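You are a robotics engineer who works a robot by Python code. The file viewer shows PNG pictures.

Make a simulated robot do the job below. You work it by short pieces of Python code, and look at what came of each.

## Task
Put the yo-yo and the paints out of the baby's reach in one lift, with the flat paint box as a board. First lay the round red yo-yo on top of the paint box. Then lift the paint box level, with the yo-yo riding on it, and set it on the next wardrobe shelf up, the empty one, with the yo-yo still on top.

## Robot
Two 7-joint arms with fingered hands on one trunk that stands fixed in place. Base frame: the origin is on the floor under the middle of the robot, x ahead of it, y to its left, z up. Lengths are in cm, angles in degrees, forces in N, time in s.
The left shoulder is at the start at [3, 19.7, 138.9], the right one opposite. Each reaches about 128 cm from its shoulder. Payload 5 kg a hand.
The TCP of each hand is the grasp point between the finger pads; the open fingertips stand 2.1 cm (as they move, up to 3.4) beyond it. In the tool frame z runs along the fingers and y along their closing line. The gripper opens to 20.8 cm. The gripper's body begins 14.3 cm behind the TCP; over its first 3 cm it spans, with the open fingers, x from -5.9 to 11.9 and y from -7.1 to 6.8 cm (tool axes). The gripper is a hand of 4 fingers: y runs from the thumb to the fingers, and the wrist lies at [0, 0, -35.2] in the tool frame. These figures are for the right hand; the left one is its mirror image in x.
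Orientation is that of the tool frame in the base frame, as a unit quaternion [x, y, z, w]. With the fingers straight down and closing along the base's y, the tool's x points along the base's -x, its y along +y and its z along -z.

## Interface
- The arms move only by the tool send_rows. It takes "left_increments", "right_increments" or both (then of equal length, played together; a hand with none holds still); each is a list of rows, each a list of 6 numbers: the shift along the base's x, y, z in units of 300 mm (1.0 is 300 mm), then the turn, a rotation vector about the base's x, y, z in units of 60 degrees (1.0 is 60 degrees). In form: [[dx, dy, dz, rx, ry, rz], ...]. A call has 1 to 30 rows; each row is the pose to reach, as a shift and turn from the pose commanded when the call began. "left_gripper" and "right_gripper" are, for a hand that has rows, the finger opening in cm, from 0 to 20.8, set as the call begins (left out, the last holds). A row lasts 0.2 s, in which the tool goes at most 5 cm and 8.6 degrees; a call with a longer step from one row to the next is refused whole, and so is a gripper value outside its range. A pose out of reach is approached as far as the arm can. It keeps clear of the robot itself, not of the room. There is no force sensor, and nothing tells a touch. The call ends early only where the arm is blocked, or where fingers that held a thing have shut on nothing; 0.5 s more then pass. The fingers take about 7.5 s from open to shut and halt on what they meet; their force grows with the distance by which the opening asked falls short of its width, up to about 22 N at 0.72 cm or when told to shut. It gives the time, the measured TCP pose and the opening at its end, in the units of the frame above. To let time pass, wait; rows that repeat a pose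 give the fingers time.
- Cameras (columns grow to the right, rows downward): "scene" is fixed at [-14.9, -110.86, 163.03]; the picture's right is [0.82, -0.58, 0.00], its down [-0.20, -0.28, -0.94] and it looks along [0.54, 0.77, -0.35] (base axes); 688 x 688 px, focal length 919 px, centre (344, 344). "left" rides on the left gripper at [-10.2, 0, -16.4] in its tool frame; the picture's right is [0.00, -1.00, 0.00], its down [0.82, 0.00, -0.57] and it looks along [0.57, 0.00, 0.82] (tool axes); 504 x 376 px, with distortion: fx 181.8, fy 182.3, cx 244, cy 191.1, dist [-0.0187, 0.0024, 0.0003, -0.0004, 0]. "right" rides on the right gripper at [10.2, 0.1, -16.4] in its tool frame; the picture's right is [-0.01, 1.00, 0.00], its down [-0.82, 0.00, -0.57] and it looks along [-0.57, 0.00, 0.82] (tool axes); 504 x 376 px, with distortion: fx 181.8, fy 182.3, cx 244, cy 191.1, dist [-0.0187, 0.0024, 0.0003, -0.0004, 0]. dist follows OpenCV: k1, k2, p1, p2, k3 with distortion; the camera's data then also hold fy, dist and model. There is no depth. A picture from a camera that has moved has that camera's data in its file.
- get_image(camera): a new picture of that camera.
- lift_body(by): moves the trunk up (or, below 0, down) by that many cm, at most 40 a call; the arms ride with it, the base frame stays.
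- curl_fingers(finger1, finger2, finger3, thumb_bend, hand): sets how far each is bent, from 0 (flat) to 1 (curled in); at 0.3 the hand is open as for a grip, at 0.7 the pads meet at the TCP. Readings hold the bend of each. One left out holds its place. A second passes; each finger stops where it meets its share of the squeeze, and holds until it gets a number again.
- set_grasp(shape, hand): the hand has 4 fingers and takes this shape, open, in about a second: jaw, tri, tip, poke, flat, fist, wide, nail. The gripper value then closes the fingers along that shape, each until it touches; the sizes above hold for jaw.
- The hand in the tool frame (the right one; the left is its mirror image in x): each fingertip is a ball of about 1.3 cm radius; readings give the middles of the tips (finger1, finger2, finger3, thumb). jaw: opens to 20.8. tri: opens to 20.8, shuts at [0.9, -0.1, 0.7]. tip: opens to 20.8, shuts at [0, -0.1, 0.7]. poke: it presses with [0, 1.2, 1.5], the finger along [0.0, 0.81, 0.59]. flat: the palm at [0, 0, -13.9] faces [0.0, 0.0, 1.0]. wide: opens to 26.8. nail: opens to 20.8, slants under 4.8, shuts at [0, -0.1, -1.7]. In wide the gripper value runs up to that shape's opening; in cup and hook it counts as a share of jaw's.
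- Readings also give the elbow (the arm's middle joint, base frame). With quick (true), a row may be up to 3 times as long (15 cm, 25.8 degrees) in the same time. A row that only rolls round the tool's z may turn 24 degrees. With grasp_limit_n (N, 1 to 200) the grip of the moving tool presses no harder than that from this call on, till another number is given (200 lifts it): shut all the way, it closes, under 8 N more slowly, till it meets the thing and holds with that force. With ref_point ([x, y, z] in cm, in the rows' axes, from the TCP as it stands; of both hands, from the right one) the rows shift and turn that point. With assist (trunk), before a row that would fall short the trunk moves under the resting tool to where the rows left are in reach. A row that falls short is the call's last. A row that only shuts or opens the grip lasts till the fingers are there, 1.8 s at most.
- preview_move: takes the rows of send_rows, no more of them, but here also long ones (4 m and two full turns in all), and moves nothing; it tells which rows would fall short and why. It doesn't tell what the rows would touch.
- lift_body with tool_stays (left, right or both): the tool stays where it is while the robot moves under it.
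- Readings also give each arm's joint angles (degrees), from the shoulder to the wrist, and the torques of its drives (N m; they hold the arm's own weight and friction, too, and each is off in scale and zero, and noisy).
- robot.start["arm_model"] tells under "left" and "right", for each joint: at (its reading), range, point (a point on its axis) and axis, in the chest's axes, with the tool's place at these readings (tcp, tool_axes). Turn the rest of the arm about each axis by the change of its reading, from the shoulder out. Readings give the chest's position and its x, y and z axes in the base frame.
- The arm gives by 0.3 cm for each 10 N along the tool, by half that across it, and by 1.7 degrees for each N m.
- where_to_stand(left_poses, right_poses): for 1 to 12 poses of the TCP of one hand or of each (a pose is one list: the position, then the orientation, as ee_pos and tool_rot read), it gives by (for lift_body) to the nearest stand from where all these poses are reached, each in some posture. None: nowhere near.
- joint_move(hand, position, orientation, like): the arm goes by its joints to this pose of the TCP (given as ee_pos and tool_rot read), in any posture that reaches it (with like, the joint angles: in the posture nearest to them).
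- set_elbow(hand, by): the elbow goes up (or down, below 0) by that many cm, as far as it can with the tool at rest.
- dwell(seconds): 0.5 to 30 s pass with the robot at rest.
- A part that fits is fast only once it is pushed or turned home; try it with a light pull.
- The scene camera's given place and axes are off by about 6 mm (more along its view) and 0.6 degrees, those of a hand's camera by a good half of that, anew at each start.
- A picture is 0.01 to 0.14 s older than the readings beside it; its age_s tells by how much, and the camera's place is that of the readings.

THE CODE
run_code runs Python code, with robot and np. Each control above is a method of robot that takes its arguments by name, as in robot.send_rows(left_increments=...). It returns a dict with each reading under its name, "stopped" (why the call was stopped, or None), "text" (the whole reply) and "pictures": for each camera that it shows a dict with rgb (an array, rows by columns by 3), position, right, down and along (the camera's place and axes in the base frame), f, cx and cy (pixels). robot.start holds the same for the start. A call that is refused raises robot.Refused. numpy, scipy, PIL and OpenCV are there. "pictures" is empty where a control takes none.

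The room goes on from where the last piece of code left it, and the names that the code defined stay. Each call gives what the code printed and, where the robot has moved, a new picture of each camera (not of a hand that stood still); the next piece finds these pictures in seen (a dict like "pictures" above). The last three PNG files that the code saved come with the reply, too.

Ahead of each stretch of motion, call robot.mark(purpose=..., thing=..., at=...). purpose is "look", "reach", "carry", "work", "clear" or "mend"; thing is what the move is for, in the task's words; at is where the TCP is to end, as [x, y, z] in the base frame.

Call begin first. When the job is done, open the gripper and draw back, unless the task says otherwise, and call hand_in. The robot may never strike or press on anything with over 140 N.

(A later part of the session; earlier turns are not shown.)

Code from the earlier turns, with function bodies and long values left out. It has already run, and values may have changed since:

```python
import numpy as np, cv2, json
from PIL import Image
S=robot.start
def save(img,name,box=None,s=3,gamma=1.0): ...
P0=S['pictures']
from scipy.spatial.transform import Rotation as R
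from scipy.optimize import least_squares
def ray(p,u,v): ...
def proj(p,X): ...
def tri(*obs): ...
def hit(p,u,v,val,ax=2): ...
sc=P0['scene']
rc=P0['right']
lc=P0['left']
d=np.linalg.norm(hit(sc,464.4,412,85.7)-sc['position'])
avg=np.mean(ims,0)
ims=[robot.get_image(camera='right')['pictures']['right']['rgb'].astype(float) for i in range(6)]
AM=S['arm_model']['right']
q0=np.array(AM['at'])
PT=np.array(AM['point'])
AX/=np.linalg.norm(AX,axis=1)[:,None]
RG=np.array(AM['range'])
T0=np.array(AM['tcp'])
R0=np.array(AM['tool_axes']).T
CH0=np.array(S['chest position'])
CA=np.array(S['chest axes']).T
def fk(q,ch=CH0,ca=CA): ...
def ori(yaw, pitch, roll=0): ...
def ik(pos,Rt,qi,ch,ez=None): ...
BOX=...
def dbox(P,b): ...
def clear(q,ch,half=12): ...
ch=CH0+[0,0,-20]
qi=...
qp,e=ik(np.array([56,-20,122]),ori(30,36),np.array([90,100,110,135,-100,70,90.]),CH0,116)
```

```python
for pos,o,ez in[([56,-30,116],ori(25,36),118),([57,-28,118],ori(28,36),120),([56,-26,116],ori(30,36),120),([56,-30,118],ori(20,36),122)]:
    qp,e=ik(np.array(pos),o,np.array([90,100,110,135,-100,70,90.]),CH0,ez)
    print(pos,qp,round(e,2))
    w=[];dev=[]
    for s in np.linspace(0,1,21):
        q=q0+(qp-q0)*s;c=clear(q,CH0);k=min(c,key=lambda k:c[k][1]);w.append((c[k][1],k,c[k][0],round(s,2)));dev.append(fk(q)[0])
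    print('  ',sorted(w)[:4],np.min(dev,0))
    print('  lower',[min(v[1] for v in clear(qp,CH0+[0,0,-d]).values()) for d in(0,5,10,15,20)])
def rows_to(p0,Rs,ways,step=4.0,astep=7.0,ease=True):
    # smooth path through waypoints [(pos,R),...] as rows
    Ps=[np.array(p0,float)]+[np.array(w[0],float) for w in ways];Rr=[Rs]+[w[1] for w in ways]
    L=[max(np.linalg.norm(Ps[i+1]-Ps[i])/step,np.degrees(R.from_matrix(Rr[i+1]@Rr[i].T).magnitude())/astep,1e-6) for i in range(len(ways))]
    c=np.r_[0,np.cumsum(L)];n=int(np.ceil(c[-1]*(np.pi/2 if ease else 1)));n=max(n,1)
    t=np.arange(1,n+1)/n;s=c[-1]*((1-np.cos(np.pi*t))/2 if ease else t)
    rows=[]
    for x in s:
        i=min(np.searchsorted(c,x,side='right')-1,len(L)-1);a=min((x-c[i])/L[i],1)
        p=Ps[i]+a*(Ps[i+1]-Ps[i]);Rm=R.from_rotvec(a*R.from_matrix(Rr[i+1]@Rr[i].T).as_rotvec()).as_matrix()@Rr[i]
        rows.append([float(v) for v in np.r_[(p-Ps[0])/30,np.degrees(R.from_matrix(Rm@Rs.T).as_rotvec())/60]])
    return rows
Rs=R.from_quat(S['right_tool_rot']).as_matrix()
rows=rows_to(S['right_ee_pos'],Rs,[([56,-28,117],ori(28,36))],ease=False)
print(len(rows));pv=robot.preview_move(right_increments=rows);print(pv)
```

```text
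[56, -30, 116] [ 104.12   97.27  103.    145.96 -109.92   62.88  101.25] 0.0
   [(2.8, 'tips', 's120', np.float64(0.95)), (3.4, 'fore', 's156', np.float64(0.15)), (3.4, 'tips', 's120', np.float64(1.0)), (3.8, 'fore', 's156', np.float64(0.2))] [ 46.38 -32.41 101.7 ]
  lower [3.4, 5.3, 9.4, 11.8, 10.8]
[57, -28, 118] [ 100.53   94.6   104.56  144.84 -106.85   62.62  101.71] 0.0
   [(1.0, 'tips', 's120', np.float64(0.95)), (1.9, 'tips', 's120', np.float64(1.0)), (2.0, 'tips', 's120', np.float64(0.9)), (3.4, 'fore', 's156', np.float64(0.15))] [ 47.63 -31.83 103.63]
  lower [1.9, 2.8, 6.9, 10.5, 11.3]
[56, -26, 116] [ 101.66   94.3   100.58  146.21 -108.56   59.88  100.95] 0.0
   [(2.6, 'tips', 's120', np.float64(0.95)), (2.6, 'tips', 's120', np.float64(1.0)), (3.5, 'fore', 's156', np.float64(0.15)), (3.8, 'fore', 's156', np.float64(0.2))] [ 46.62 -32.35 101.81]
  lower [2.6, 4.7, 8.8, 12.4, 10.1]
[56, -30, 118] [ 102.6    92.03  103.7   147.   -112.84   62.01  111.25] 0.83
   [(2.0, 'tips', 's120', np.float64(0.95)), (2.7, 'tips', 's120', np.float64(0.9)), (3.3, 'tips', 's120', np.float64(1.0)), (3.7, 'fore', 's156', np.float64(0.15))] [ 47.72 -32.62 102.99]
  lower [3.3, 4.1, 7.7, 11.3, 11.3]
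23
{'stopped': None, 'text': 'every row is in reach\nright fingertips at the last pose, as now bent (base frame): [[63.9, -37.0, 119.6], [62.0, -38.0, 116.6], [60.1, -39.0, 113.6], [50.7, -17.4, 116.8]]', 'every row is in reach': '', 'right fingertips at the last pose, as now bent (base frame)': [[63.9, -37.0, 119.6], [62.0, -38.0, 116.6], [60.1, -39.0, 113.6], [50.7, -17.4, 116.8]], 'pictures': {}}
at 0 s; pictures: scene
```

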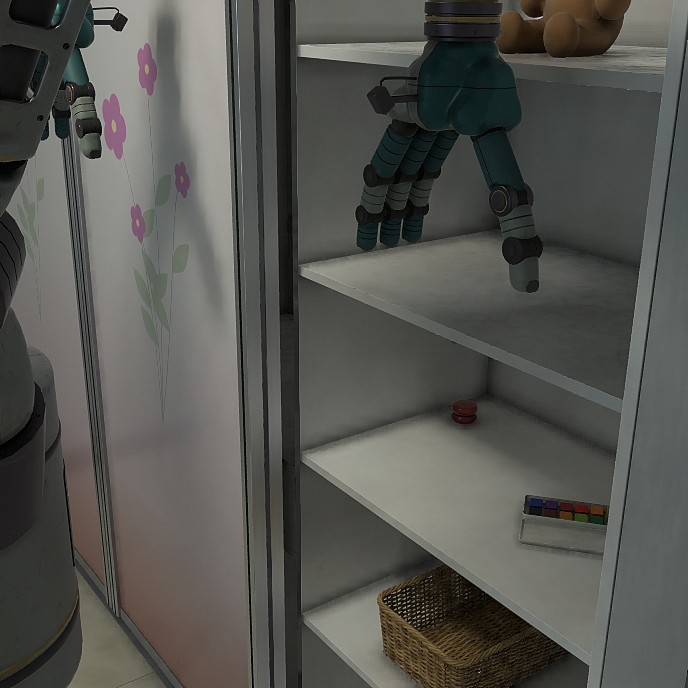

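```python
def hclear(p,Rm,half=12,th=12):
    T=lambda a:np.array(a)@Rm.T+p
    parts={'wj':(T([[0,0,-35.2]]),6.5),'wrist':(T([[0,0,z] for z in range(-35,-21,2)]),4.5),
     'palm':(T([[x,y,z] for x in(-4,0,4) for y in(-5,0,5) for z in(-20,-17,-14)]),2.5),'cam':(T([[10.2,0,-16.4]]),2.2),
     'tips':(T([[x,y,z] for x,y in((3.7,half),(0,half),(-3.7,half),(0,-th)) for z in(0.8,-2,-5)]),1.4)}
    out=[]
    for n,(P,r) in parts.items():
        d={k:dbox(P,b).min()-r for k,b in BOX.items()};k=min(d,key=d.get);out.append((round(float(d[k]),1),n,k))
    return sorted(out)
def rows_fn(p0,Rs,fn,n):
    rows=[]
    for i in range(1,n+1):
        p,Rm=fn(i/n)
        rows.append([float(v) for v in np.r_[(p-p0)/30,np.degrees(R.from_matrix(Rm@Rs.T).as_rotvec())/60]])
    return rows
def slerp(A,B,a): return R.from_rotvec(a*R.from_matrix(B@A.T).as_rotvec()).as_matrix()@A
def trap(t,a=0.2):
    v=1/(1-a)
    return v*t*t/(2*a) if t<a else (1-v*(1-t)**2/(2*a) if t>1-a else v*(t-a/2))
def bez(P,s):
    P=[np.array(p,float) for p in P]
    while len(P)>1:P=[(1-s)*a+s*b for a,b in zip(P,P[1:])]
    return P[0]
p0=np.array(S['right_ee_pos']);R1=ori(25,38);p1=np.array([57.,-29,118.5])
fn=lambda t:(bez([p0,[48,-30,126],[48,-29,117],p1],trap(t)),slerp(Rs,R1,trap(t)))
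for t in np.linspace(0,1,13):
    p,Rm=fn(t);w=p-35.2*Rm[:,2];print(p,round(np.linalg.norm(w-[2.9,-19.7,138.9]),1),hclear(p,Rm)[:2])
rows=rows_fn(p0,Rs,fn,25);print(robot.preview_move(right_increments=rows)['text'])
print(np.linalg.norm(fk(np.array([90,90,90,147,0,0,0]))[2][5]-[2.9,-19.7,138.9]))
```

```text
[ 57.17 -31.27 135.38] 63.9 [(4.7, 'palm', 's156'), (6.9, 'wrist', 's156')]
[ 56.59 -31.19 134.77] 63.4 [(5.0, 'palm', 's156'), (7.3, 'wrist', 's156')]
[ 54.99 -30.95 132.95] 61.8 [(5.8, 'palm', 's156'), (8.6, 'wrist', 's156')]
[ 52.98 -30.59 130.21] 59.2 [(7.9, 'palm', 's156'), (11.0, 'wj', 's156')]
[ 51.48 -30.25 127.52] 56.3 [(9.6, 'wj', 'right'), (10.0, 'tips', 's120')]
[ 50.58 -29.93 125.05] 53.2 [(8.0, 'tips', 's120'), (9.2, 'wj', 'right')]
[ 50.27 -29.66 122.86] 50.1 [(6.2, 'tips', 's120'), (10.8, 'wj', 'right')]
[ 50.55 -29.42 121.03] 46.9 [(5.0, 'tips', 's120'), (12.5, 'palm', 'right')]
[ 51.43 -29.24 119.62] 43.6 [(4.9, 'tips', 's120'), (13.4, 'palm', 'right')]
[ 52.89 -29.1  118.7 ] 40.5 [(4.3, 'tips', 's120'), (15.0, 'palm', 'right')]
[ 54.86 -29.02 118.34] 37.7 [(3.1, 'tips', 's120'), (16.4, 'palm', 'right')]
[ 56.43 -29.   118.42] 36.2 [(2.5, 'tips', 's120'), (17.3, 'palm', 'right')]
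[ 57.  -29.  118.5] 35.8 [(2.4, 'tips', 's120'), (17.4, 'palm', 's120')]
every row is in reach
right fingertips at the last pose, as now bent (base frame): [[64.5, -38.3, 121.0], [62.4, -39.3, 118.1], [60.4, -40.3, 115.2], [52.3, -18.1, 118.3]]
34.55829735938095
at 0 s; pictures: scene
```

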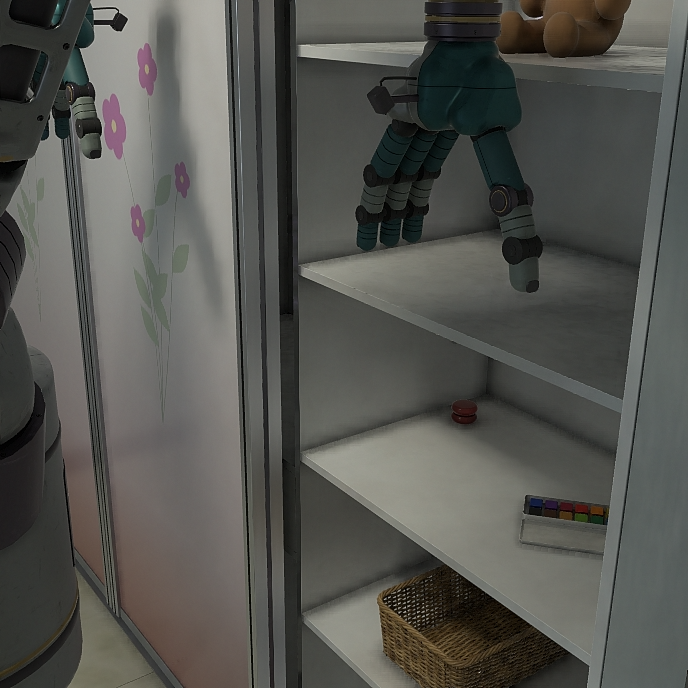

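```python
p1=np.array([55.5,-30,118.5]);R1=ori(28,38)
fn=lambda t:(bez([p0,[48,-30,126],[47,-30,117],p1],trap(t)),slerp(Rs,R1,trap(t)))
print(min(hclear(*fn(t))[0] for t in np.linspace(0,1,30)))
robot.mark(purpose='reach',thing='yo-yo',at=[55.5,-30,98.5])
r=robot.send_rows(right_increments=rows_fn(p0,Rs,fn,25))
def show(r):
    global cur
    cur=r
    print('stopped',r['stopped'],'t',r['time'])
    for k in r:
        if k.startswith('right_') or k.startswith('trunk') or k=='chest position':print(' ',k,r[k])
show(r)
```

```text
(3.4, 'tips', 's120')
stopped None t 6.2
  right_ee_pos [55.35, -30.12, 118.7]
  right_tool_rot [0.872, 0.219, 0.426, -0.104]
  right_opening 20.78
  right_shape jaw
  right_bend [0.3, 0.3, 0.3, 0.3]
  right_fingertips [[3.75, 11.64, 0.85], [0.08, 11.69, 0.82], [-3.71, 11.64, 0.84], [0.06, -11.92, 0.57]]
  right_joint angles [54.2, 8.1, 17.2, 144.7, 99.5, 30.4, -76.3]
  right_joint torques [-8.55, -29.9, 5.49, -8.86, 0.31, 3.5, -0.62]
  right_elbow [10.4, -43.4, 180.14]
  trunk travel left (down, up) [-24.1, 24.9]
  chest position [0.39, -0.02, 138.71]
at 6 s; pictures: scene, right
```

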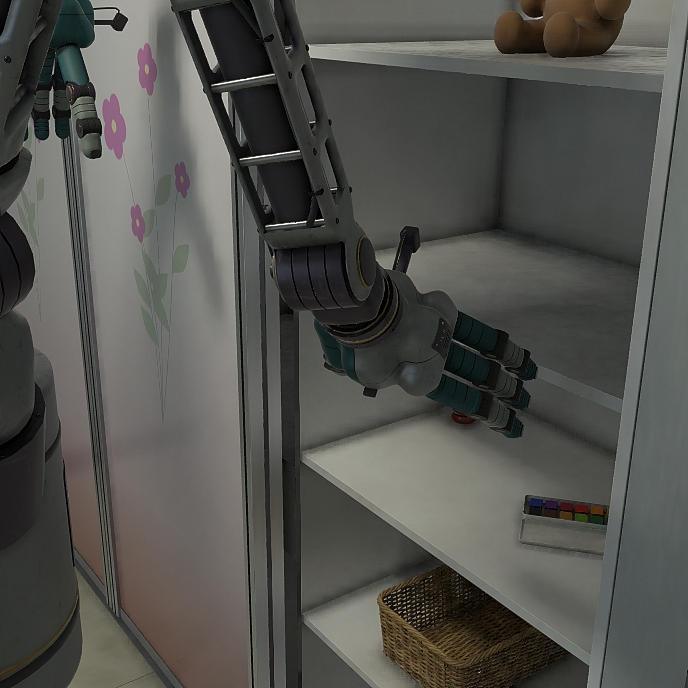

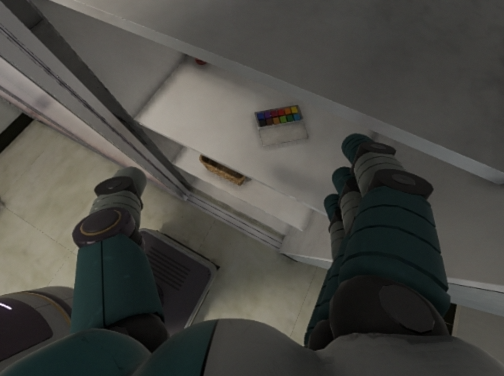

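```python
V=[rc,seen['right']];SC1=seen['scene']
qc=np.array(cur['right_joint angles']);pc=np.array(cur['right_ee_pos']);Rc=R.from_quat(cur['right_tool_rot']).as_matrix()
q=qc.copy()
for ez in range(178,112,-4):
    q,e=ik(pc,Rc,q,CH0,ez);print(ez,q,round(e,2))
for pos in([55.5,-30,118.5],[62,-26,119],[68,-22,117]):
  ch=CH0+[0,0,-20]
  qp,e=ik(np.array(pos)+[0,0,-20],ori(30,36),np.array([100,97,103,140,72,-63,-79.]),ch,99);print(qp,e)
  for s in np.linspace(0,1,7):
    q=qc+(qp-qc)*s;p,Rm,_=fk(q,ch);print(round(s,1),p,hclear(p,Rm)[:1])
```

```text
178 [ 82.61  12.18  48.03 144.47 101.51  23.78 -80.1 ] 0.0
174 [100.75  20.8   69.77 144.47 106.96  13.5  -88.25] 0.0
170 [ 105.92   28.19   77.8   144.48  126.82    6.08 -110.15] 0.0
166 [ 107.3    31.83   80.55  144.47  164.      3.73 -148.35] 0.02
162 [ 107.31   31.95   80.51  144.44  164.      3.7  -148.46] 0.05
158 [ 107.32   32.07   80.46  144.42  164.      3.67 -148.58] 0.08
154 [ 107.33   32.2    80.42  144.39  164.      3.64 -148.69] 0.11
150 [ 107.34   32.32   80.38  144.37  164.      3.61 -148.81] 0.15
146 [ 107.35   32.44   80.34  144.34  164.      3.58 -148.93] 0.18
142 [ 107.36   32.56   80.3   144.31  164.      3.55 -149.04] 0.21
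138 [ 107.38   32.68   80.25  144.29  164.      3.52 -149.16] 0.24
134 [ 107.39   32.8    80.21  144.26  164.      3.49 -149.28] 0.28
130 [ 107.4    32.93   80.17  144.24  164.      3.47 -149.39] 0.31
126 [ 107.41   33.05   80.12  144.21  164.      3.44 -149.51] 0.34
122 [ 107.42   33.17   80.08  144.19  164.      3.41 -149.63] 0.38
118 [ 107.43   33.29   80.04  144.16  164.      3.38 -149.75] 0.41
114 [ 107.44   33.42   79.99  144.13  164.      3.35 -149.86] 0.44
[103.29  96.31 107.66 143.45  79.68 -63.94 -85.87] 2.3265285079787645e-05
0.0 [ 55.07 -30.12  99.01] [(11.7, 'tips', 'right')]
0.2 [ 50.35 -21.65  88.81] [(8.2, 'tips', 's84')]
0.3 [ 47.01 -14.26  84.96] [(9.0, 'tips', 's84')]
0.5 [46.97 -9.88 85.86] [(8.6, 'tips', 's84')]
0.7 [ 50.08 -10.34  89.68] [(7.7, 'tips', 's84')]
0.8 [ 54.16 -17.05  94.57] [(8.3, 'tips', 's84')]
1.0 [ 55.5 -30.   98.5] [(11.7, 'tips', 'right')]
[ 91.83  95.9  105.23 139.46  71.84 -65.63 -78.3 ] 1.3697933894718517e-05
0.0 [ 55.07 -30.12  99.01] [(11.7, 'tips', 'right')]
0.2 [ 51.08 -21.02  89.16] [(7.7, 'tips', 's84')]
0.3 [ 48.48 -13.28  85.22] [(7.3, 'tips', 's84')]
0.5 [49.23 -8.36 85.85] [(6.2, 'tips', 's84')]
0.7 [53.31 -7.9  89.62] [(5.1, 'tips', 's84')]
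0.8 [ 58.76 -13.6   94.82] [(6.1, 'tips', 's84')]
1.0 [ 62. -26.  99.] [(10.3, 'tips', 's84')]
[ 83.37  95.83  99.7  134.43  64.03 -63.98 -73.73] 3.073149589027935e-05
0.0 [ 55.07 -30.12  99.01] [(11.7, 'tips', 'right')]
0.2 [ 51.85 -21.07  89.35] [(7.3, 'tips', 's84')]
0.3 [ 50.11 -13.35  85.03] [(5.6, 'tips', 's84')]
0.5 [51.68 -8.03 85.  ] [(3.7, 'tips', 's84')]
0.7 [56.59 -6.6  88.21] [(2.0, 'tips', 's84')]
0.8 [ 63.12 -10.94  93.11] [(4.4, 'tips', 's84')]
1.0 [ 68. -22.  97.] [(5.3, 'cam', 's120')]
at 6 s; pictures: none, as the robot has not moved
```

```python
robot.mark(purpose='reach',thing='yo-yo',at=[72,-24,94])
r=robot.lift_body(by=-22);show(r)
def pic(c='right',n=4):
    ps=[robot.get_image(camera=c)['pictures'][c] for i in range(n)]
    p=dict(ps[-1]);p['rgb']=np.mean([x['rgb'].astype(float) for x in ps],0);return p
V.append(pic())
def pose(r): return np.array(r['right_ee_pos']),R.from_quat(r['right_tool_rot']).as_matrix()
pc,Rc=pose(r)
p2=np.array([72.,-24,94]);R2=ori(40,40)
fn=lambda t:(pc+(p2-pc)*trap(t,.3),slerp(Rc,R2,trap(t,.3)))
m=min(hclear(*fn(t))[0] for t in np.linspace(0,1,30));print(m)
if m[0]>2.5 and r['stopped'] is None:
    r=robot.send_rows(right_increments=rows_fn(pc,Rc,fn,7));show(r)
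    q=np.array(r['right_joint angles']);pc,Rc=pose(r);ch=np.array(r['chest position'])
    for ez in range(int(r['right_elbow'][2]),94,-3):
        q,e=ik(pc,Rc,q,ch,ez);print(ez,q,round(e,2),clear(q,ch)['fore'])
```

```text
stopped None t 9.4
  right_ee_pos [55.34, -30.04, 96.72]
  right_tool_rot [0.872, 0.218, 0.426, -0.106]
  right_opening 20.78
  right_shape jaw
  right_bend [0.3, 0.3, 0.3, 0.3]
  right_fingertips [[3.75, 11.64, 0.85], [0.08, 11.69, 0.82], [-3.71, 11.64, 0.84], [0.06, -11.92, 0.57]]
  right_joint angles [57.5, 8.4, 20.7, 144.7, 99.7, 29.9, -76.6]
  right_joint torques [-8.56, -30.42, 4.61, -9.69, 0.15, 3.7, -0.69]
  right_elbow [10.2, -43.68, 157.91]
  trunk travel left (down, up) [-2.1, 46.9]
  chest position [0.29, -0.08, 116.72]
(3.7, 'cam', 's120')
stopped None t 11.3
  right_ee_pos [72.05, -23.98, 93.81]
  right_tool_rot [0.852, 0.311, 0.397, -0.145]
  right_opening 20.78
  right_shape jaw
  right_bend [0.3, 0.3, 0.3, 0.3]
  right_fingertips [[3.75, 11.64, 0.85], [0.08, 11.69, 0.82], [-3.71, 11.64, 0.84], [0.06, -11.92, 0.57]]
  right_joint angles [40.6, 26.4, 21.0, 121.1, 74.1, 19.0, -49.4]
  right_joint torques [-13.9, -42.44, 11.4, -11.33, 0.2, 2.53, -0.49]
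  right_elbow [22.99, -48.26, 150.08]
  trunk travel left (down, up) [-2.1, 46.9]
  chest position [0.34, -0.07, 116.85]
150 [ 40.93  27.14  21.49 120.86  74.48  18.54 -50.14] 0.0 ('right', 10.2)
147 [ 53.7   30.63  37.28 120.86  59.78  11.53 -38.79] 0.0 ('right', 10.1)
144 [ 61.66  34.57  47.78 120.85  29.24   7.04 -10.98] 0.0 ('right', 10.0)
141 [ 67.02  38.62  55.46 120.85 -20.98   6.6   36.83] 0.0 ('right', 9.8)
138 [ 71.    42.87  61.72 120.85 -53.28   9.93  66.81] 0.0 ('right', 9.6)
135 [ 73.8   46.95  66.65 120.86 -67.03  14.17  78.43] 0.0 ('right', 9.5)
132 [ 75.85  50.94  70.78 120.86 -74.44  18.49  83.8 ] 0.0 ('right', 9.4)
129 [ 77.39  54.85  74.38 120.86 -79.26  22.77  86.65] 0.0 ('right', 9.4)
126 [ 78.55  58.72  77.61 120.86 -82.79  26.99  88.23] 0.0 ('right', 9.3)
123 [ 79.39  62.55  80.56 120.86 -85.6   31.15  89.1 ] 0.0 ('right', 9.3)
120 [ 79.99  66.36  83.32 120.86 -87.98  35.26  89.53] 0.0 ('right', 9.3)
117 [ 80.37  70.17  85.95 120.86 -90.08  39.35  89.64] 0.0 ('right', 9.3)
114 [ 80.57  73.98  88.49 120.86 -92.    43.44  89.53] 0.0 ('right', 9.3)
111 [ 80.59  77.82  91.   120.86 -93.81  47.55  89.24] 0.0 ('right', 9.3)
108 [ 80.43  81.71  93.5  120.86 -95.57  51.7   88.8 ] 0.0 ('right', 9.3)
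105 [ 80.1   85.66  96.04 120.86 -97.3   55.92  88.21] 0.0 ('right', 9.4)
102 [ 79.58  89.7   98.67 120.87 -99.06  60.24  87.48] 0.0 ('right', 9.5)
99 [  78.84   93.86  101.44  120.87 -100.87   64.7    86.6 ] 0.0 ('right', 9.6)
96 [  77.84   98.19  104.43  120.87 -102.79   69.35   85.54] 0.0 ('right', 9.7)
at 11 s; pictures: scene, right, left
```

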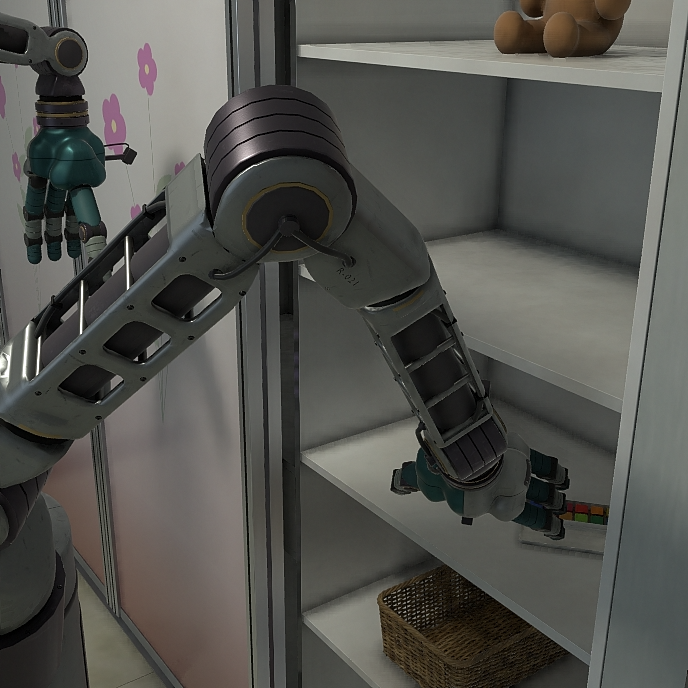

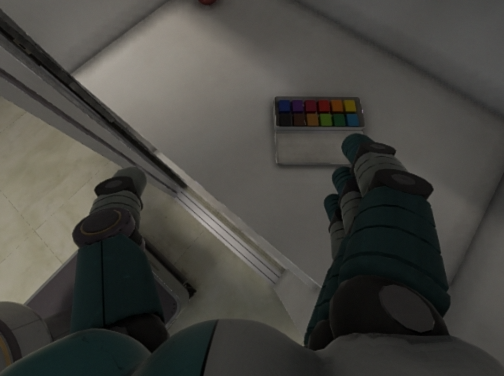

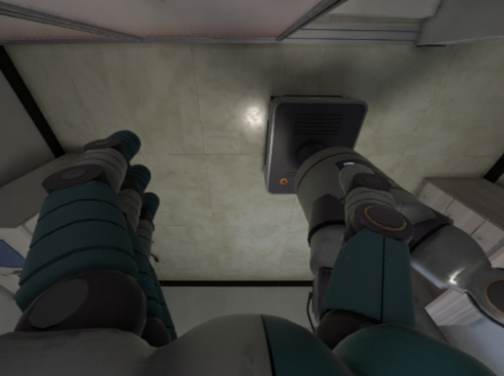

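```python
V.append(pic())
r=robot.set_elbow(hand='right',by=-50);show(r);print(r['text'][:300])
r=robot.set_grasp(shape='tip',hand='right');show(r)
save(V[3]['rgb'],'a.png',(260,80,380,180),10,0.7)
save(V[2]['rgb'],'b.png',None,3,0.7)
```

```text
Traceback (most recent call last):
  File "code11", line 3, in <module>
    r=robot.set_elbow(hand='right',by=-50);show(r);print(r['text'][:300])
Refused: -50 is not a number from -40 to 40
at 11 s; pictures: none, as the robot has not moved
```

```python
r=robot.set_elbow(hand='right',by=-40);show(r);print(r['text'][:200])
save(V[3]['rgb'],'a.png',(260,80,380,180),10,0.7)
save(V[2]['rgb'],'b.png',None,3,0.7)
```

```text
stopped None t 16.5
  right_ee_pos [72.17, -23.97, 94.04]
  right_tool_rot [0.852, 0.309, 0.396, -0.144]
  right_opening 20.78
  right_shape jaw
  right_bend [0.3, 0.3, 0.3, 0.3]
  right_fingertips [[3.75, 11.64, 0.85], [0.08, 11.69, 0.82], [-3.71, 11.64, 0.84], [0.06, -11.92, 0.57]]
  right_joint angles [-35.1, 71.1, -87.5, 121.2, 112.4, 91.1, -44.7]
  right_joint torques [-16.72, -37.11, -23.5, -7.85, 2.81, 2.51, -0.54]
  right_elbow [42.77, -3.71, 138.92]
  trunk travel left (down, up) [-2.1, 46.9]
  chest position [0.32, 0.11, 116.7]
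time: 16.5
left_ee_pos: [37.45, 42.74, 119.35]
left_tool_rot: [0.0, 1.0, 0.0, -0.001]
left_opening: 20.77
left_shape: jaw
left_bend: [0.3, 0.3, 0.3, 0.3]
left_fingertips: [[-3.68, 11.75, 0.78], [0.05,
at 17 s; pictures: scene, a.png, b.png
```

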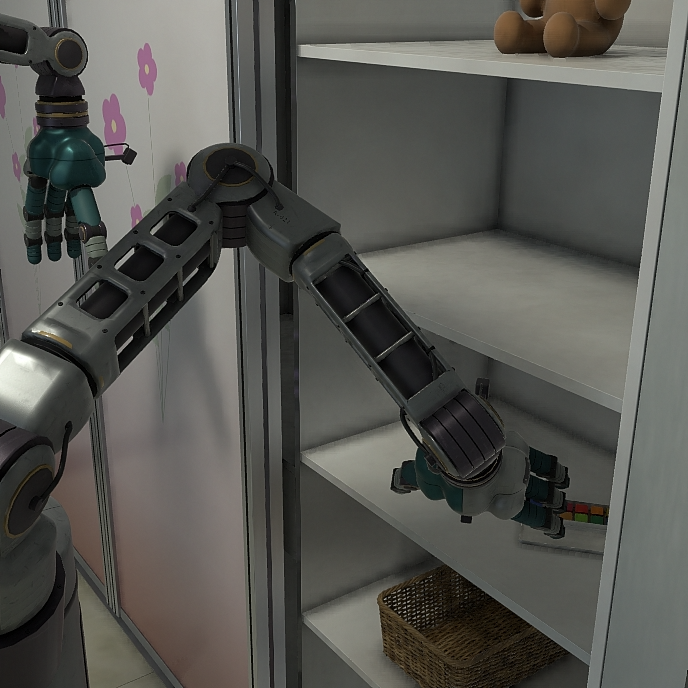

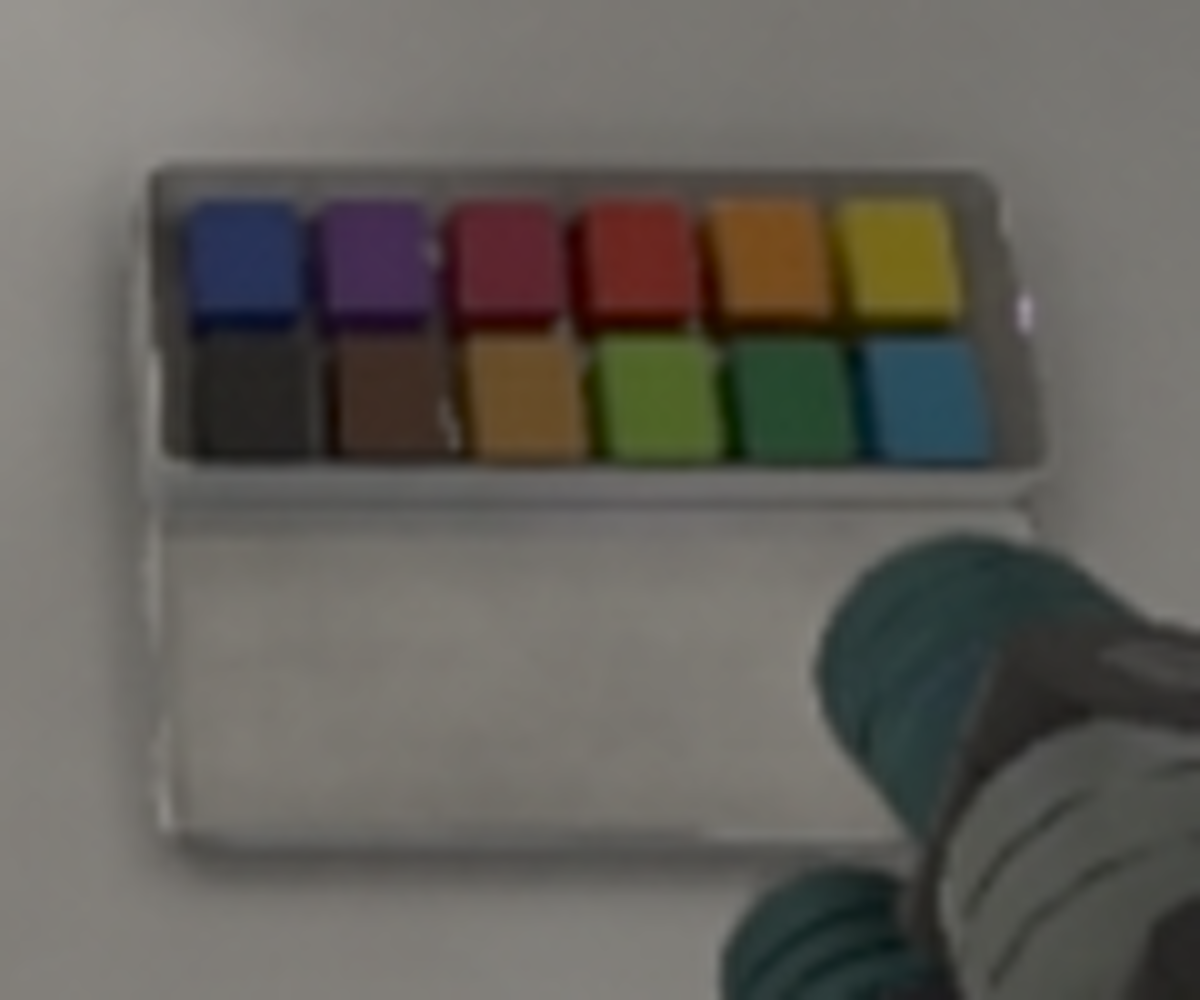

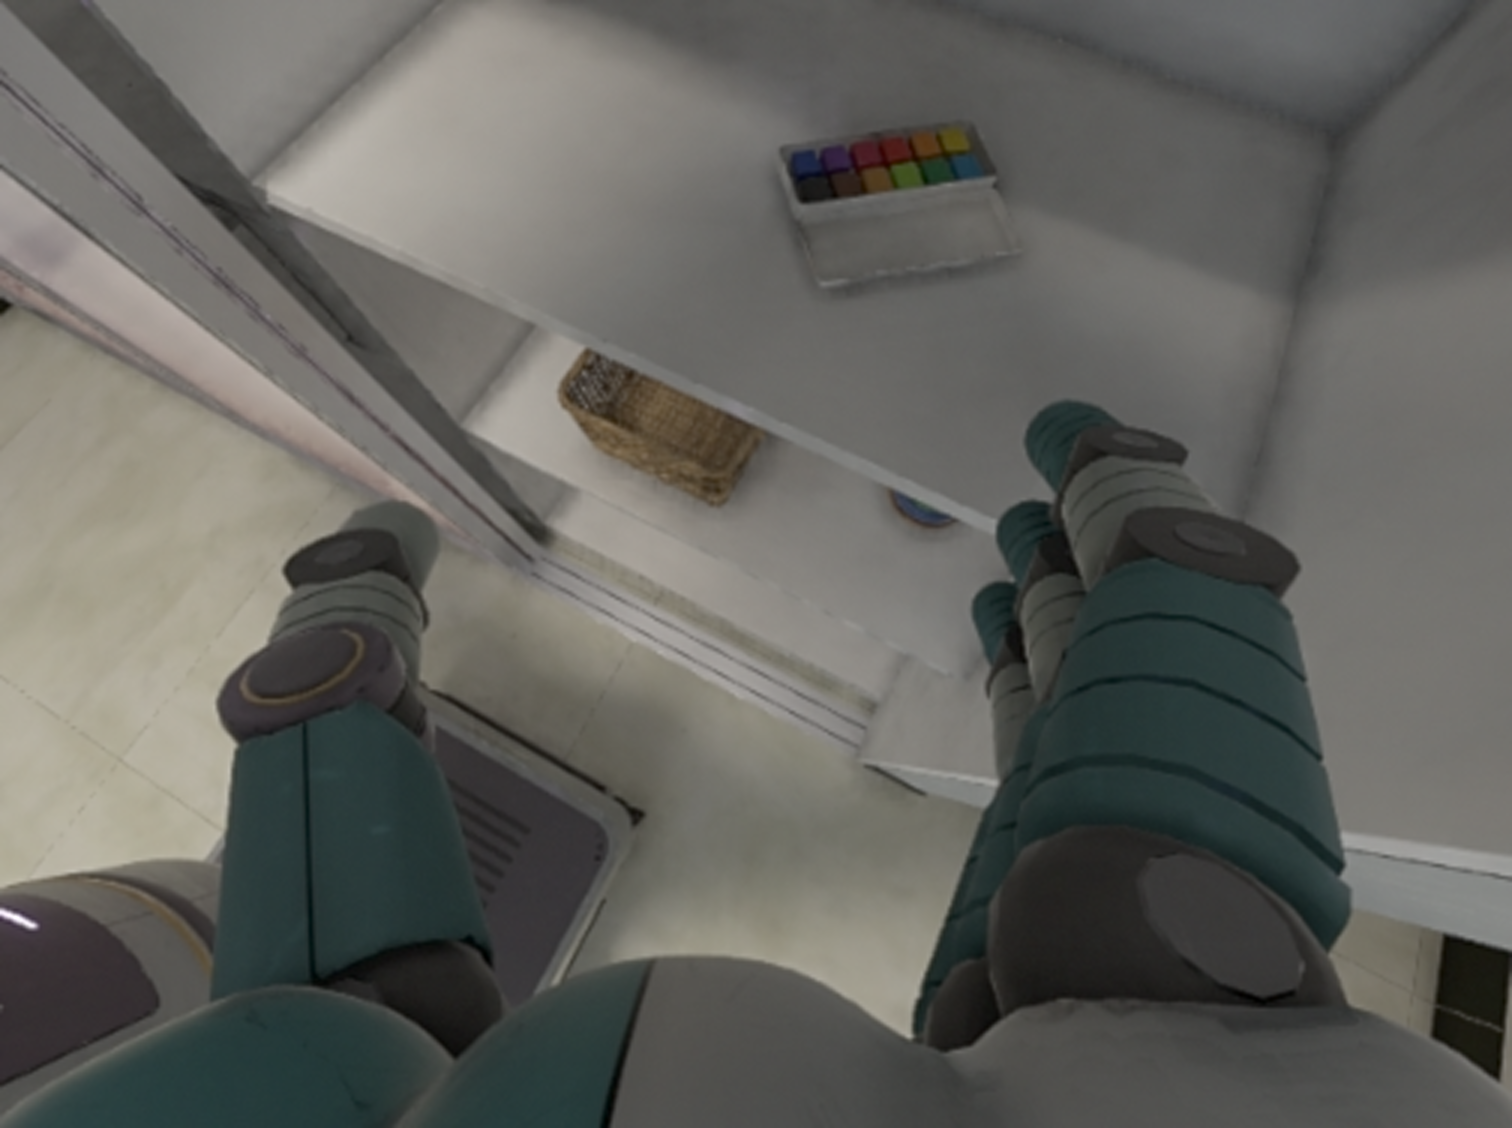

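```python
from scipy.optimize import minimize
import time
qn=np.array(cur['right_joint angles']);pc,Rc=pose(cur);ch=np.array(cur['chest position'])
def fkf(q):
    Rm=np.eye(3);t=np.zeros(3);pts=[]
    for i in range(7):
        pts.append(Rm@PT[i]+t)
        Ri=cv2.Rodrigues(AX[i]*np.radians(q[i]-q0[i]))[0]
        t=t+Rm@(PT[i]-Ri@PT[i]);Rm=Rm@Ri
    return CA@(Rm@T0+t)+ch, CA@Rm@R0, np.array(pts)@CA.T+ch
def segstat(a,b,n=13):
    F=[fkf(a+(b-a)*s) for s in np.linspace(0,1,n)];P=np.array([f[0] for f in F])
    dev=np.linalg.norm(P-np.linspace(P[0],P[-1],n),axis=1).max();sink=min(P[0,2],P[-1,2])-P[:,2].min()
    return min(hclear(f[0],f[1])[0] for f in F),round(dev,1),round(sink,1)
qf,e=ik(np.array([72,-22,94.]),ori(38,38),np.array([80,90,99,121,81,-60,-93.]),ch,100);print(qf,e)
# null-space samples back over the top
def ikj(pos,Rt,qi,j3):
    def f(q):
        p,Rm,_=fkf(q);return np.r_[p-pos,50*R.from_matrix(Rm@Rt.T).as_rotvec(),0.1*(q[2]-j3)]
    return least_squares(f,qi).x
N={};q=qn.copy()
for j3 in range(-80,41,10):
    q=ikj(pc,Rc,q,j3);N[j3]=q
q=qf.copy()
for j3 in range(100,59,-10):
    q=ikj(pc,Rc,q,j3);N[j3]=q
for k in sorted(N):print(k,N[k],fkf(N[k])[2][3])
for chain in([0],[-20,60],[-30,30,70],[-30,40],[-10,70],[-40,20,70]):
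    Q=[qn]+[N[k] for k in chain]+[qf];print(chain,[segstat(a,b) for a,b in zip(Q,Q[1:])])
```

```text
[ 79.4   92.08  98.61 123.85  75.57 -59.98 -87.37] 2.178352649820151e-05
-80 [-33.63  61.04 -80.   120.69 107.36  80.47 -48.03] [ 40.51  -8.71 144.82]
-70 [-29.86  49.47 -70.   120.69 101.94  68.06 -51.4 ] [ 37.39 -15.75 150.19]
-60 [-24.32  41.03 -60.   120.69  97.89  58.24 -53.33] [ 34.64 -21.94 152.94]
-50 [-17.61  35.11 -50.   120.68  94.69  50.56 -54.37] [ 32.38 -26.99 154.14]
-40 [-10.16  31.05 -40.   120.68  91.98  44.42 -54.85] [ 30.55 -31.1  154.5 ]
-30 [ -2.25  28.3  -30.   120.68  89.54  39.3  -54.96] [ 29.02 -34.53 154.39]
-20 [  5.96  26.54 -20.   120.68  87.17  34.84 -54.74] [ 27.7  -37.5  153.98]
-10 [ 14.32  25.56 -10.   120.68  84.72  30.78 -54.21] [ 26.51 -40.16 153.37]
0 [ 22.77  25.24  -0.   120.67  81.99  26.92 -53.28] [ 25.39 -42.66 152.57]
10 [ 31.21  25.56  10.   120.67  78.67  23.08 -51.74] [ 24.3  -45.1  151.56]
20 [ 39.58  26.55  20.   120.67  74.19  19.12 -49.08] [ 23.19 -47.57 150.3 ]
30 [ 47.78  28.31  30.   120.67  67.16  14.91 -44.04] [ 22.03 -50.16 148.67]
40 [ 55.69  31.07  40.   120.66  53.29  10.44 -32.42] [ 20.78 -52.97 146.51]
60 [  69.85   41.06   60.    120.68  135.49   -8.89 -120.68] [ 17.87 -59.43 139.23]
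70 [ 75.38  49.52  70.   120.68 108.   -17.55 -97.59] [ 16.32 -62.86 132.95]
80 [ 79.14  61.1   80.   120.67  95.66 -30.13 -91.08] [ 15.1  -65.54 124.03]
90 [ 80.49  75.52  90.   120.67  87.43 -45.63 -90.4 ] [ 14.88 -65.96 112.69]
100 [ 79.13  90.92 100.   120.67  80.48 -62.11 -92.54] [ 16.17 -63.   101.02]
[0] [((-1.4, 'tips', 's84'), np.float64(15.4), np.float64(13.7)), ((-1.4, 'tips', 's84'), np.float64(24.9), np.float64(16.3))]
[-20, 60] [((-1.4, 'tips', 's84'), np.float64(10.7), np.float64(9.8)), ((-0.8, 'tips', 's84'), np.float64(7.0), np.float64(6.7)), ((2.3, 'tips', 's84'), np.float64(10.9), np.float64(2.0))]
[-30, 30, 70] [((-1.4, 'tips', 's84'), np.float64(8.5), np.float64(7.8)), ((0.9, 'tips', 's84'), np.float64(4.6), np.float64(3.6)), ((3.6, 'cam', 's120'), np.float64(2.9), np.float64(2.1)), ((3.6, 'cam', 's120'), np.float64(5.1), np.float64(1.0))]
[-30, 40] [((-1.4, 'tips', 's84'), np.float64(8.5), np.float64(7.8)), ((-1.3, 'tips', 's84'), np.float64(7.2), np.float64(5.4)), ((1.8, 'tips', 's84'), np.float64(8.8), np.float64(4.0))]
[-10, 70] [((-1.4, 'tips', 's84'), np.float64(13.0), np.float64(11.8)), ((-1.4, 'tips', 's84'), np.float64(9.1), np.float64(8.3)), ((3.6, 'cam', 's120'), np.float64(5.1), np.float64(1.0))]
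[-40, 20, 70] [((-1.4, 'tips', 's84'), np.float64(6.3), np.float64(5.8)), ((0.9, 'tips', 's84'), np.float64(4.4), np.float64(3.6)), ((2.2, 'tips', 's84'), np.float64(4.0), np.float64(3.5)), ((3.6, 'cam', 's120'), np.float64(5.1), np.float64(1.0))]
at 17 s; pictures: none, as the robot has not moved
```

```python
HP=np.array([[0,0,-35.2,6.5]]+[[0,0,z,4.5] for z in(-30,-24)]+[[x,y,z,2.5] for x in(-4,4) for y in(-5,5) for z in(-20,-14)]+[[10.2,0,-16.4,2.2]]+[[x,y,z,1.4] for x,y in((3.7,12),(-3.7,12),(0,-12)) for z in(0.8,-5)])
LO=np.array([b[0] for b in BOX.values()]);HI=np.array([b[1] for b in BOX.values()])
def fkv(Q):
    n=len(Q);Rm=np.tile(np.eye(3),(n,1,1));t=np.zeros((n,3))
    for i in range(7):
        Ri=R.from_rotvec(np.radians(Q[:,i]-q0[i])[:,None]*AX[i]).as_matrix()
        t=t+np.einsum('nij,nj->ni',Rm,PT[i]-Ri@PT[i]);Rm=Rm@Ri
    return (Rm@T0+t)@CA.T+ch, CA@Rm@R0
def clv(P,Rm):
    W=np.einsum('nij,kj->nki',Rm,HP[:,:3])+P[:,None]
    D=np.maximum(LO-W[:,:,None],W[:,:,None]-HI);d=np.linalg.norm(np.maximum(D,0),axis=-1)+np.minimum(D.max(-1),0)
    return (d-HP[None,:,3,None]).min((1,2))
def cost(x,k):
    Q=[qn]+list(x.reshape(k,7));c=0
    for a,b in zip(Q,Q[1:]):
        P,Rm=fkv(np.linspace(a,b,15));cl=clv(P,Rm)
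        c+=30*np.sum(np.maximum(3.6-cl,0)**2)+30*np.sum(np.maximum(min(P[0,2],P[-1,2])-P[:,2]-3.8,0)**2)
        c+=10*np.sum(np.maximum(np.linalg.norm(P-np.linspace(P[0],P[-1],15),axis=1)-15,0)**2)
        c+=np.linalg.norm(np.diff(P,axis=0),axis=1).sum()+20*R.from_matrix(Rm[1:]@Rm[:-1].transpose(0,2,1)).magnitude().sum()
    return c+0.02*np.sum((Q[-1]-qf)**2)+0.3*np.sum((P[-1]-[72,-20,94])**2)+200*R.from_matrix(Rm[-1]@ori(38,38).T).magnitude()**2
sol={}
for k,init in((2,[N[0],qf]),(3,[N[-30],N[40],qf])):
    t=time.time();s=minimize(cost,np.ravel(init),args=(k,),method='L-BFGS-B',bounds=[(a+4,b-4) for a,b in RG]*k,options={'maxiter':200,'maxfun':3000})
    Q=[qn]+list(s.x.reshape(k,7));sol[k]=Q;print(k,s.fun,time.time()-t)
    for a,b in zip(Q,Q[1:]):print(b,fkf(b)[0],fkf(b)[1][:,2],fkf(b)[2][3],segstat(a,b,25))
```

```text
2 335.6015080946261 3.256765365600586
[ -8.79 -22.25 -36.34 143.    31.37  50.31 -36.19] [ 39.49 -18.92 113.57] [ 0.39  0.71 -0.58] [-11.35 -39.75 158.05] ((3.5, 'cam', 's120'), np.float64(4.8), np.float64(0.1))
[ 88.94  73.39  73.59 133.75  79.23 -38.54 -75.07] [ 56.59 -20.74  78.87] [ 0.44  0.51 -0.74] [  7.96 -67.21 112.82] ((2.7, 'tips', 's84'), np.float64(15.1), np.float64(3.9))
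3 51.538888303264756 4.619854927062988
[-31.94   3.16 -50.34 138.46  90.69  18.86 -56.27] [ 62.22 -23.87 104.95] [ 0.67  0.34 -0.67] [  9.32 -35.92 161.61] ((3.5, 'cam', 's120'), np.float64(3.8), np.float64(0.0))
[ 75.56   1.18  58.08 137.57  74.98  16.74 -41.7 ] [ 61.32 -23.99 105.74] [ 0.64  0.36 -0.68] [  7.34 -38.1  160.99] ((3.9, 'tips', 's120'), np.float64(0.9), np.float64(0.4))
[ 80.45  88.95  96.3  126.99  75.5  -57.17 -85.56] [ 70.   -20.36  93.94] [ 0.61  0.49 -0.62] [ 15.13 -63.71 102.22] ((3.6, 'cam', 's120'), np.float64(3.9), np.float64(0.0))
at 17 s; pictures: none, as the robot has not moved
```

```python
robot.mark(purpose='mend',thing='yo-yo',at=[70,-20.4,94])
def jm(q):
    p,Rm,_=fkf(q)
    r=robot.joint_move(hand='right',position=[float(v) for v in p+[0.3,0,-0.3]],orientation=[float(v) for v in R.from_matrix(Rm).as_quat()],like=[float(v) for v in q])
    show(r);return r
for q in sol[3][1:]:
    r=jm(q)
    if r['stopped'] or np.abs(np.array(r['right_joint angles'])-q).max()>6:print('deviates');break
```

```text
stopped None t 21.9
  right_ee_pos [62.55, -23.81, 104.68]
  right_tool_rot [0.866, 0.291, 0.403, -0.059]
  right_opening 20.78
  right_shape jaw
  right_bend [0.3, 0.3, 0.3, 0.3]
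  right_fingertips [[3.75, 11.64, 0.85], [0.08, 11.69, 0.82], [-3.71, 11.64, 0.84], [0.06, -11.92, 0.57]]
  right_joint angles [-33.0, 3.4, -51.2, 138.4, 90.9, 18.8, -56.1]
  right_joint torques [-9.2, -12.2, 4.1, -15.75, 0.49, 2.4, -0.69]
  right_elbow [9.46, -35.64, 161.87]
  trunk travel left (down, up) [-2.1, 46.9]
  chest position [0.21, 0.14, 116.73]
stopped None t 28.9
  right_ee_pos [61.58, -23.93, 105.27]
  right_tool_rot [0.868, 0.293, 0.395, -0.073]
  right_opening 20.78
  right_shape jaw
  right_bend [0.3, 0.3, 0.3, 0.3]
  right_fingertips [[3.75, 11.64, 0.85], [0.08, 11.69, 0.82], [-3.71, 11.64, 0.84], [0.06, -11.92, 0.57]]
  right_joint angles [67.7, 1.2, 50.3, 137.6, 76.1, 16.8, -42.5]
  right_joint torques [-8.25, -22.69, 5.89, -16.96, 0.73, 1.74, -0.69]
  right_elbow [7.7, -38.33, 160.96]
  trunk travel left (down, up) [-2.1, 46.9]
  chest position [0.2, 0.13, 116.77]
deviates
at 29 s; pictures: scene, right
```

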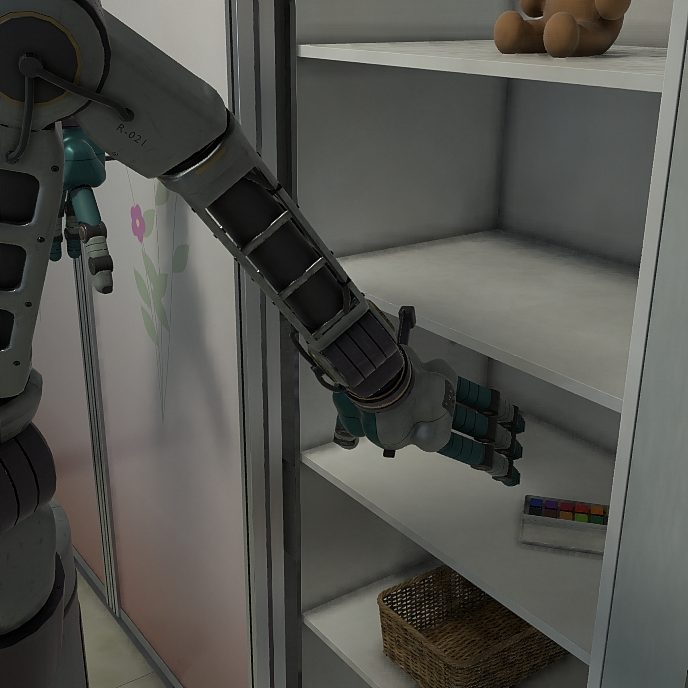

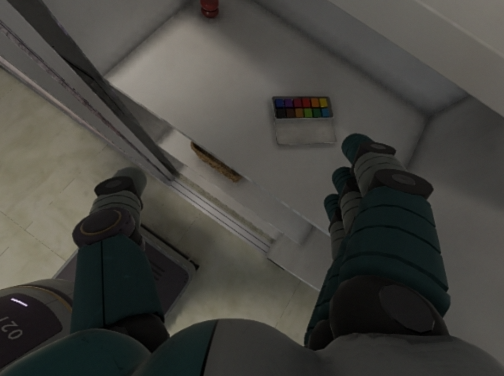

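```python
V.append(pic())
qn=np.array(cur['right_joint angles']);ch=np.array(cur['chest position'])
s=minimize(cost,sol[3][3],args=(1,),method='L-BFGS-B',bounds=[(a+4,b-4) for a,b in RG])
st=segstat(qn,s.x,25);print(s.x,fkf(s.x)[0],st)
if st[0][0]>3 and st[2]<3:
    r=jm(s.x)
```

```text
[ 79.15  87.68  95.66 125.02  77.37 -56.81 -85.78] [ 70.66 -20.22  93.73] ((3.6, 'cam', 's120'), np.float64(5.8), np.float64(0.0))
stopped None t 34.9
  right_ee_pos [71.01, -20.29, 93.5]
  right_tool_rot [0.849, 0.306, 0.404, -0.148]
  right_opening 20.78
  right_shape jaw
  right_bend [0.3, 0.3, 0.3, 0.3]
  right_fingertips [[3.75, 11.64, 0.85], [0.08, 11.69, 0.82], [-3.71, 11.64, 0.84], [0.06, -11.92, 0.57]]
  right_joint angles [79.5, 82.8, 92.8, 125.2, 78.7, -51.6, -84.1]
  right_joint torques [-12.36, -36.0, 24.31, 4.82, -0.77, 3.52, -0.59]
  right_elbow [15.61, -64.95, 107.01]
  trunk travel left (down, up) [-2.1, 46.9]
  chest position [0.37, -0.06, 116.6]
at 35 s; pictures: scene, right
```

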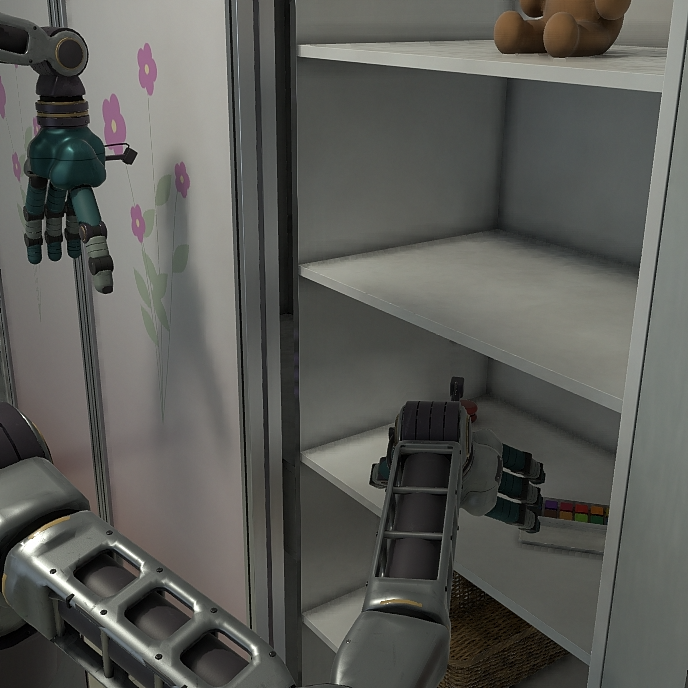

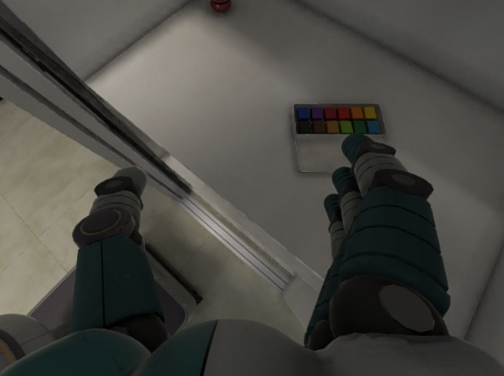

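```python
robot.mark(purpose='reach',thing='yo-yo',at=[102.5,13,86.8])
r=robot.set_grasp(shape='tip',hand='right');show(r)
V.append(pic())
def crop(p,X,h,s,gamma=0.7,marks=None):
    u,v=proj(p,np.array(X,float))[0];x0,y0=int(round(u))-h[0],int(round(v))-h[1]
    im=np.pad(p['rgb'],((200,200),(200,200),(0,0)))[y0+200:y0+200+2*h[1],x0+200:x0+200+2*h[0]]
    im=(255*(im/255.0)**gamma).astype(np.uint8);im=cv2.resize(im,None,fx=s,fy=s,interpolation=cv2.INTER_CUBIC)
    if marks is not None:
        for a,b in proj(p,np.array(marks,float)):cv2.circle(im,(int(round((a-x0+.5)*s-.5)),int(round((b-y0+.5)*s-.5))),1,(0,255,255),-1)
    return im,(x0,y0)
ims=[crop(p,[103.3,13.8,85.8],(20,20),12) for p in(sc,V[4],V[5])];print([i[1] for i in ims])
Image.fromarray(np.hstack([i[0] for i in ims])).save('a.png')
```

```text
stopped None t 35.8
  right_ee_pos [70.99, -20.29, 93.5]
  right_tool_rot [0.85, 0.306, 0.404, -0.145]
  right_opening 20.78
  right_shape tip
  right_bend [0.01, 0.3, 0.0, 0.25]
  right_fingertips [[3.7, 16.14, -1.75], [0.08, 11.69, 0.82], [-3.67, 16.17, -1.75], [0.0, -12.09, 0.63]]
  right_joint angles [79.5, 82.7, 92.8, 125.3, 78.5, -51.6, -83.9]
  right_joint torques [-12.06, -34.15, 25.09, 5.42, -0.83, 3.73, -0.57]
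  right_elbow [15.61, -64.95, 107.01]
  trunk travel left (down, up) [-2.1, 46.9]
  chest position [0.37, -0.06, 116.61]
[(445, 391), (189, -15), (198, -26)]
at 36 s; pictures: scene, a.png
```

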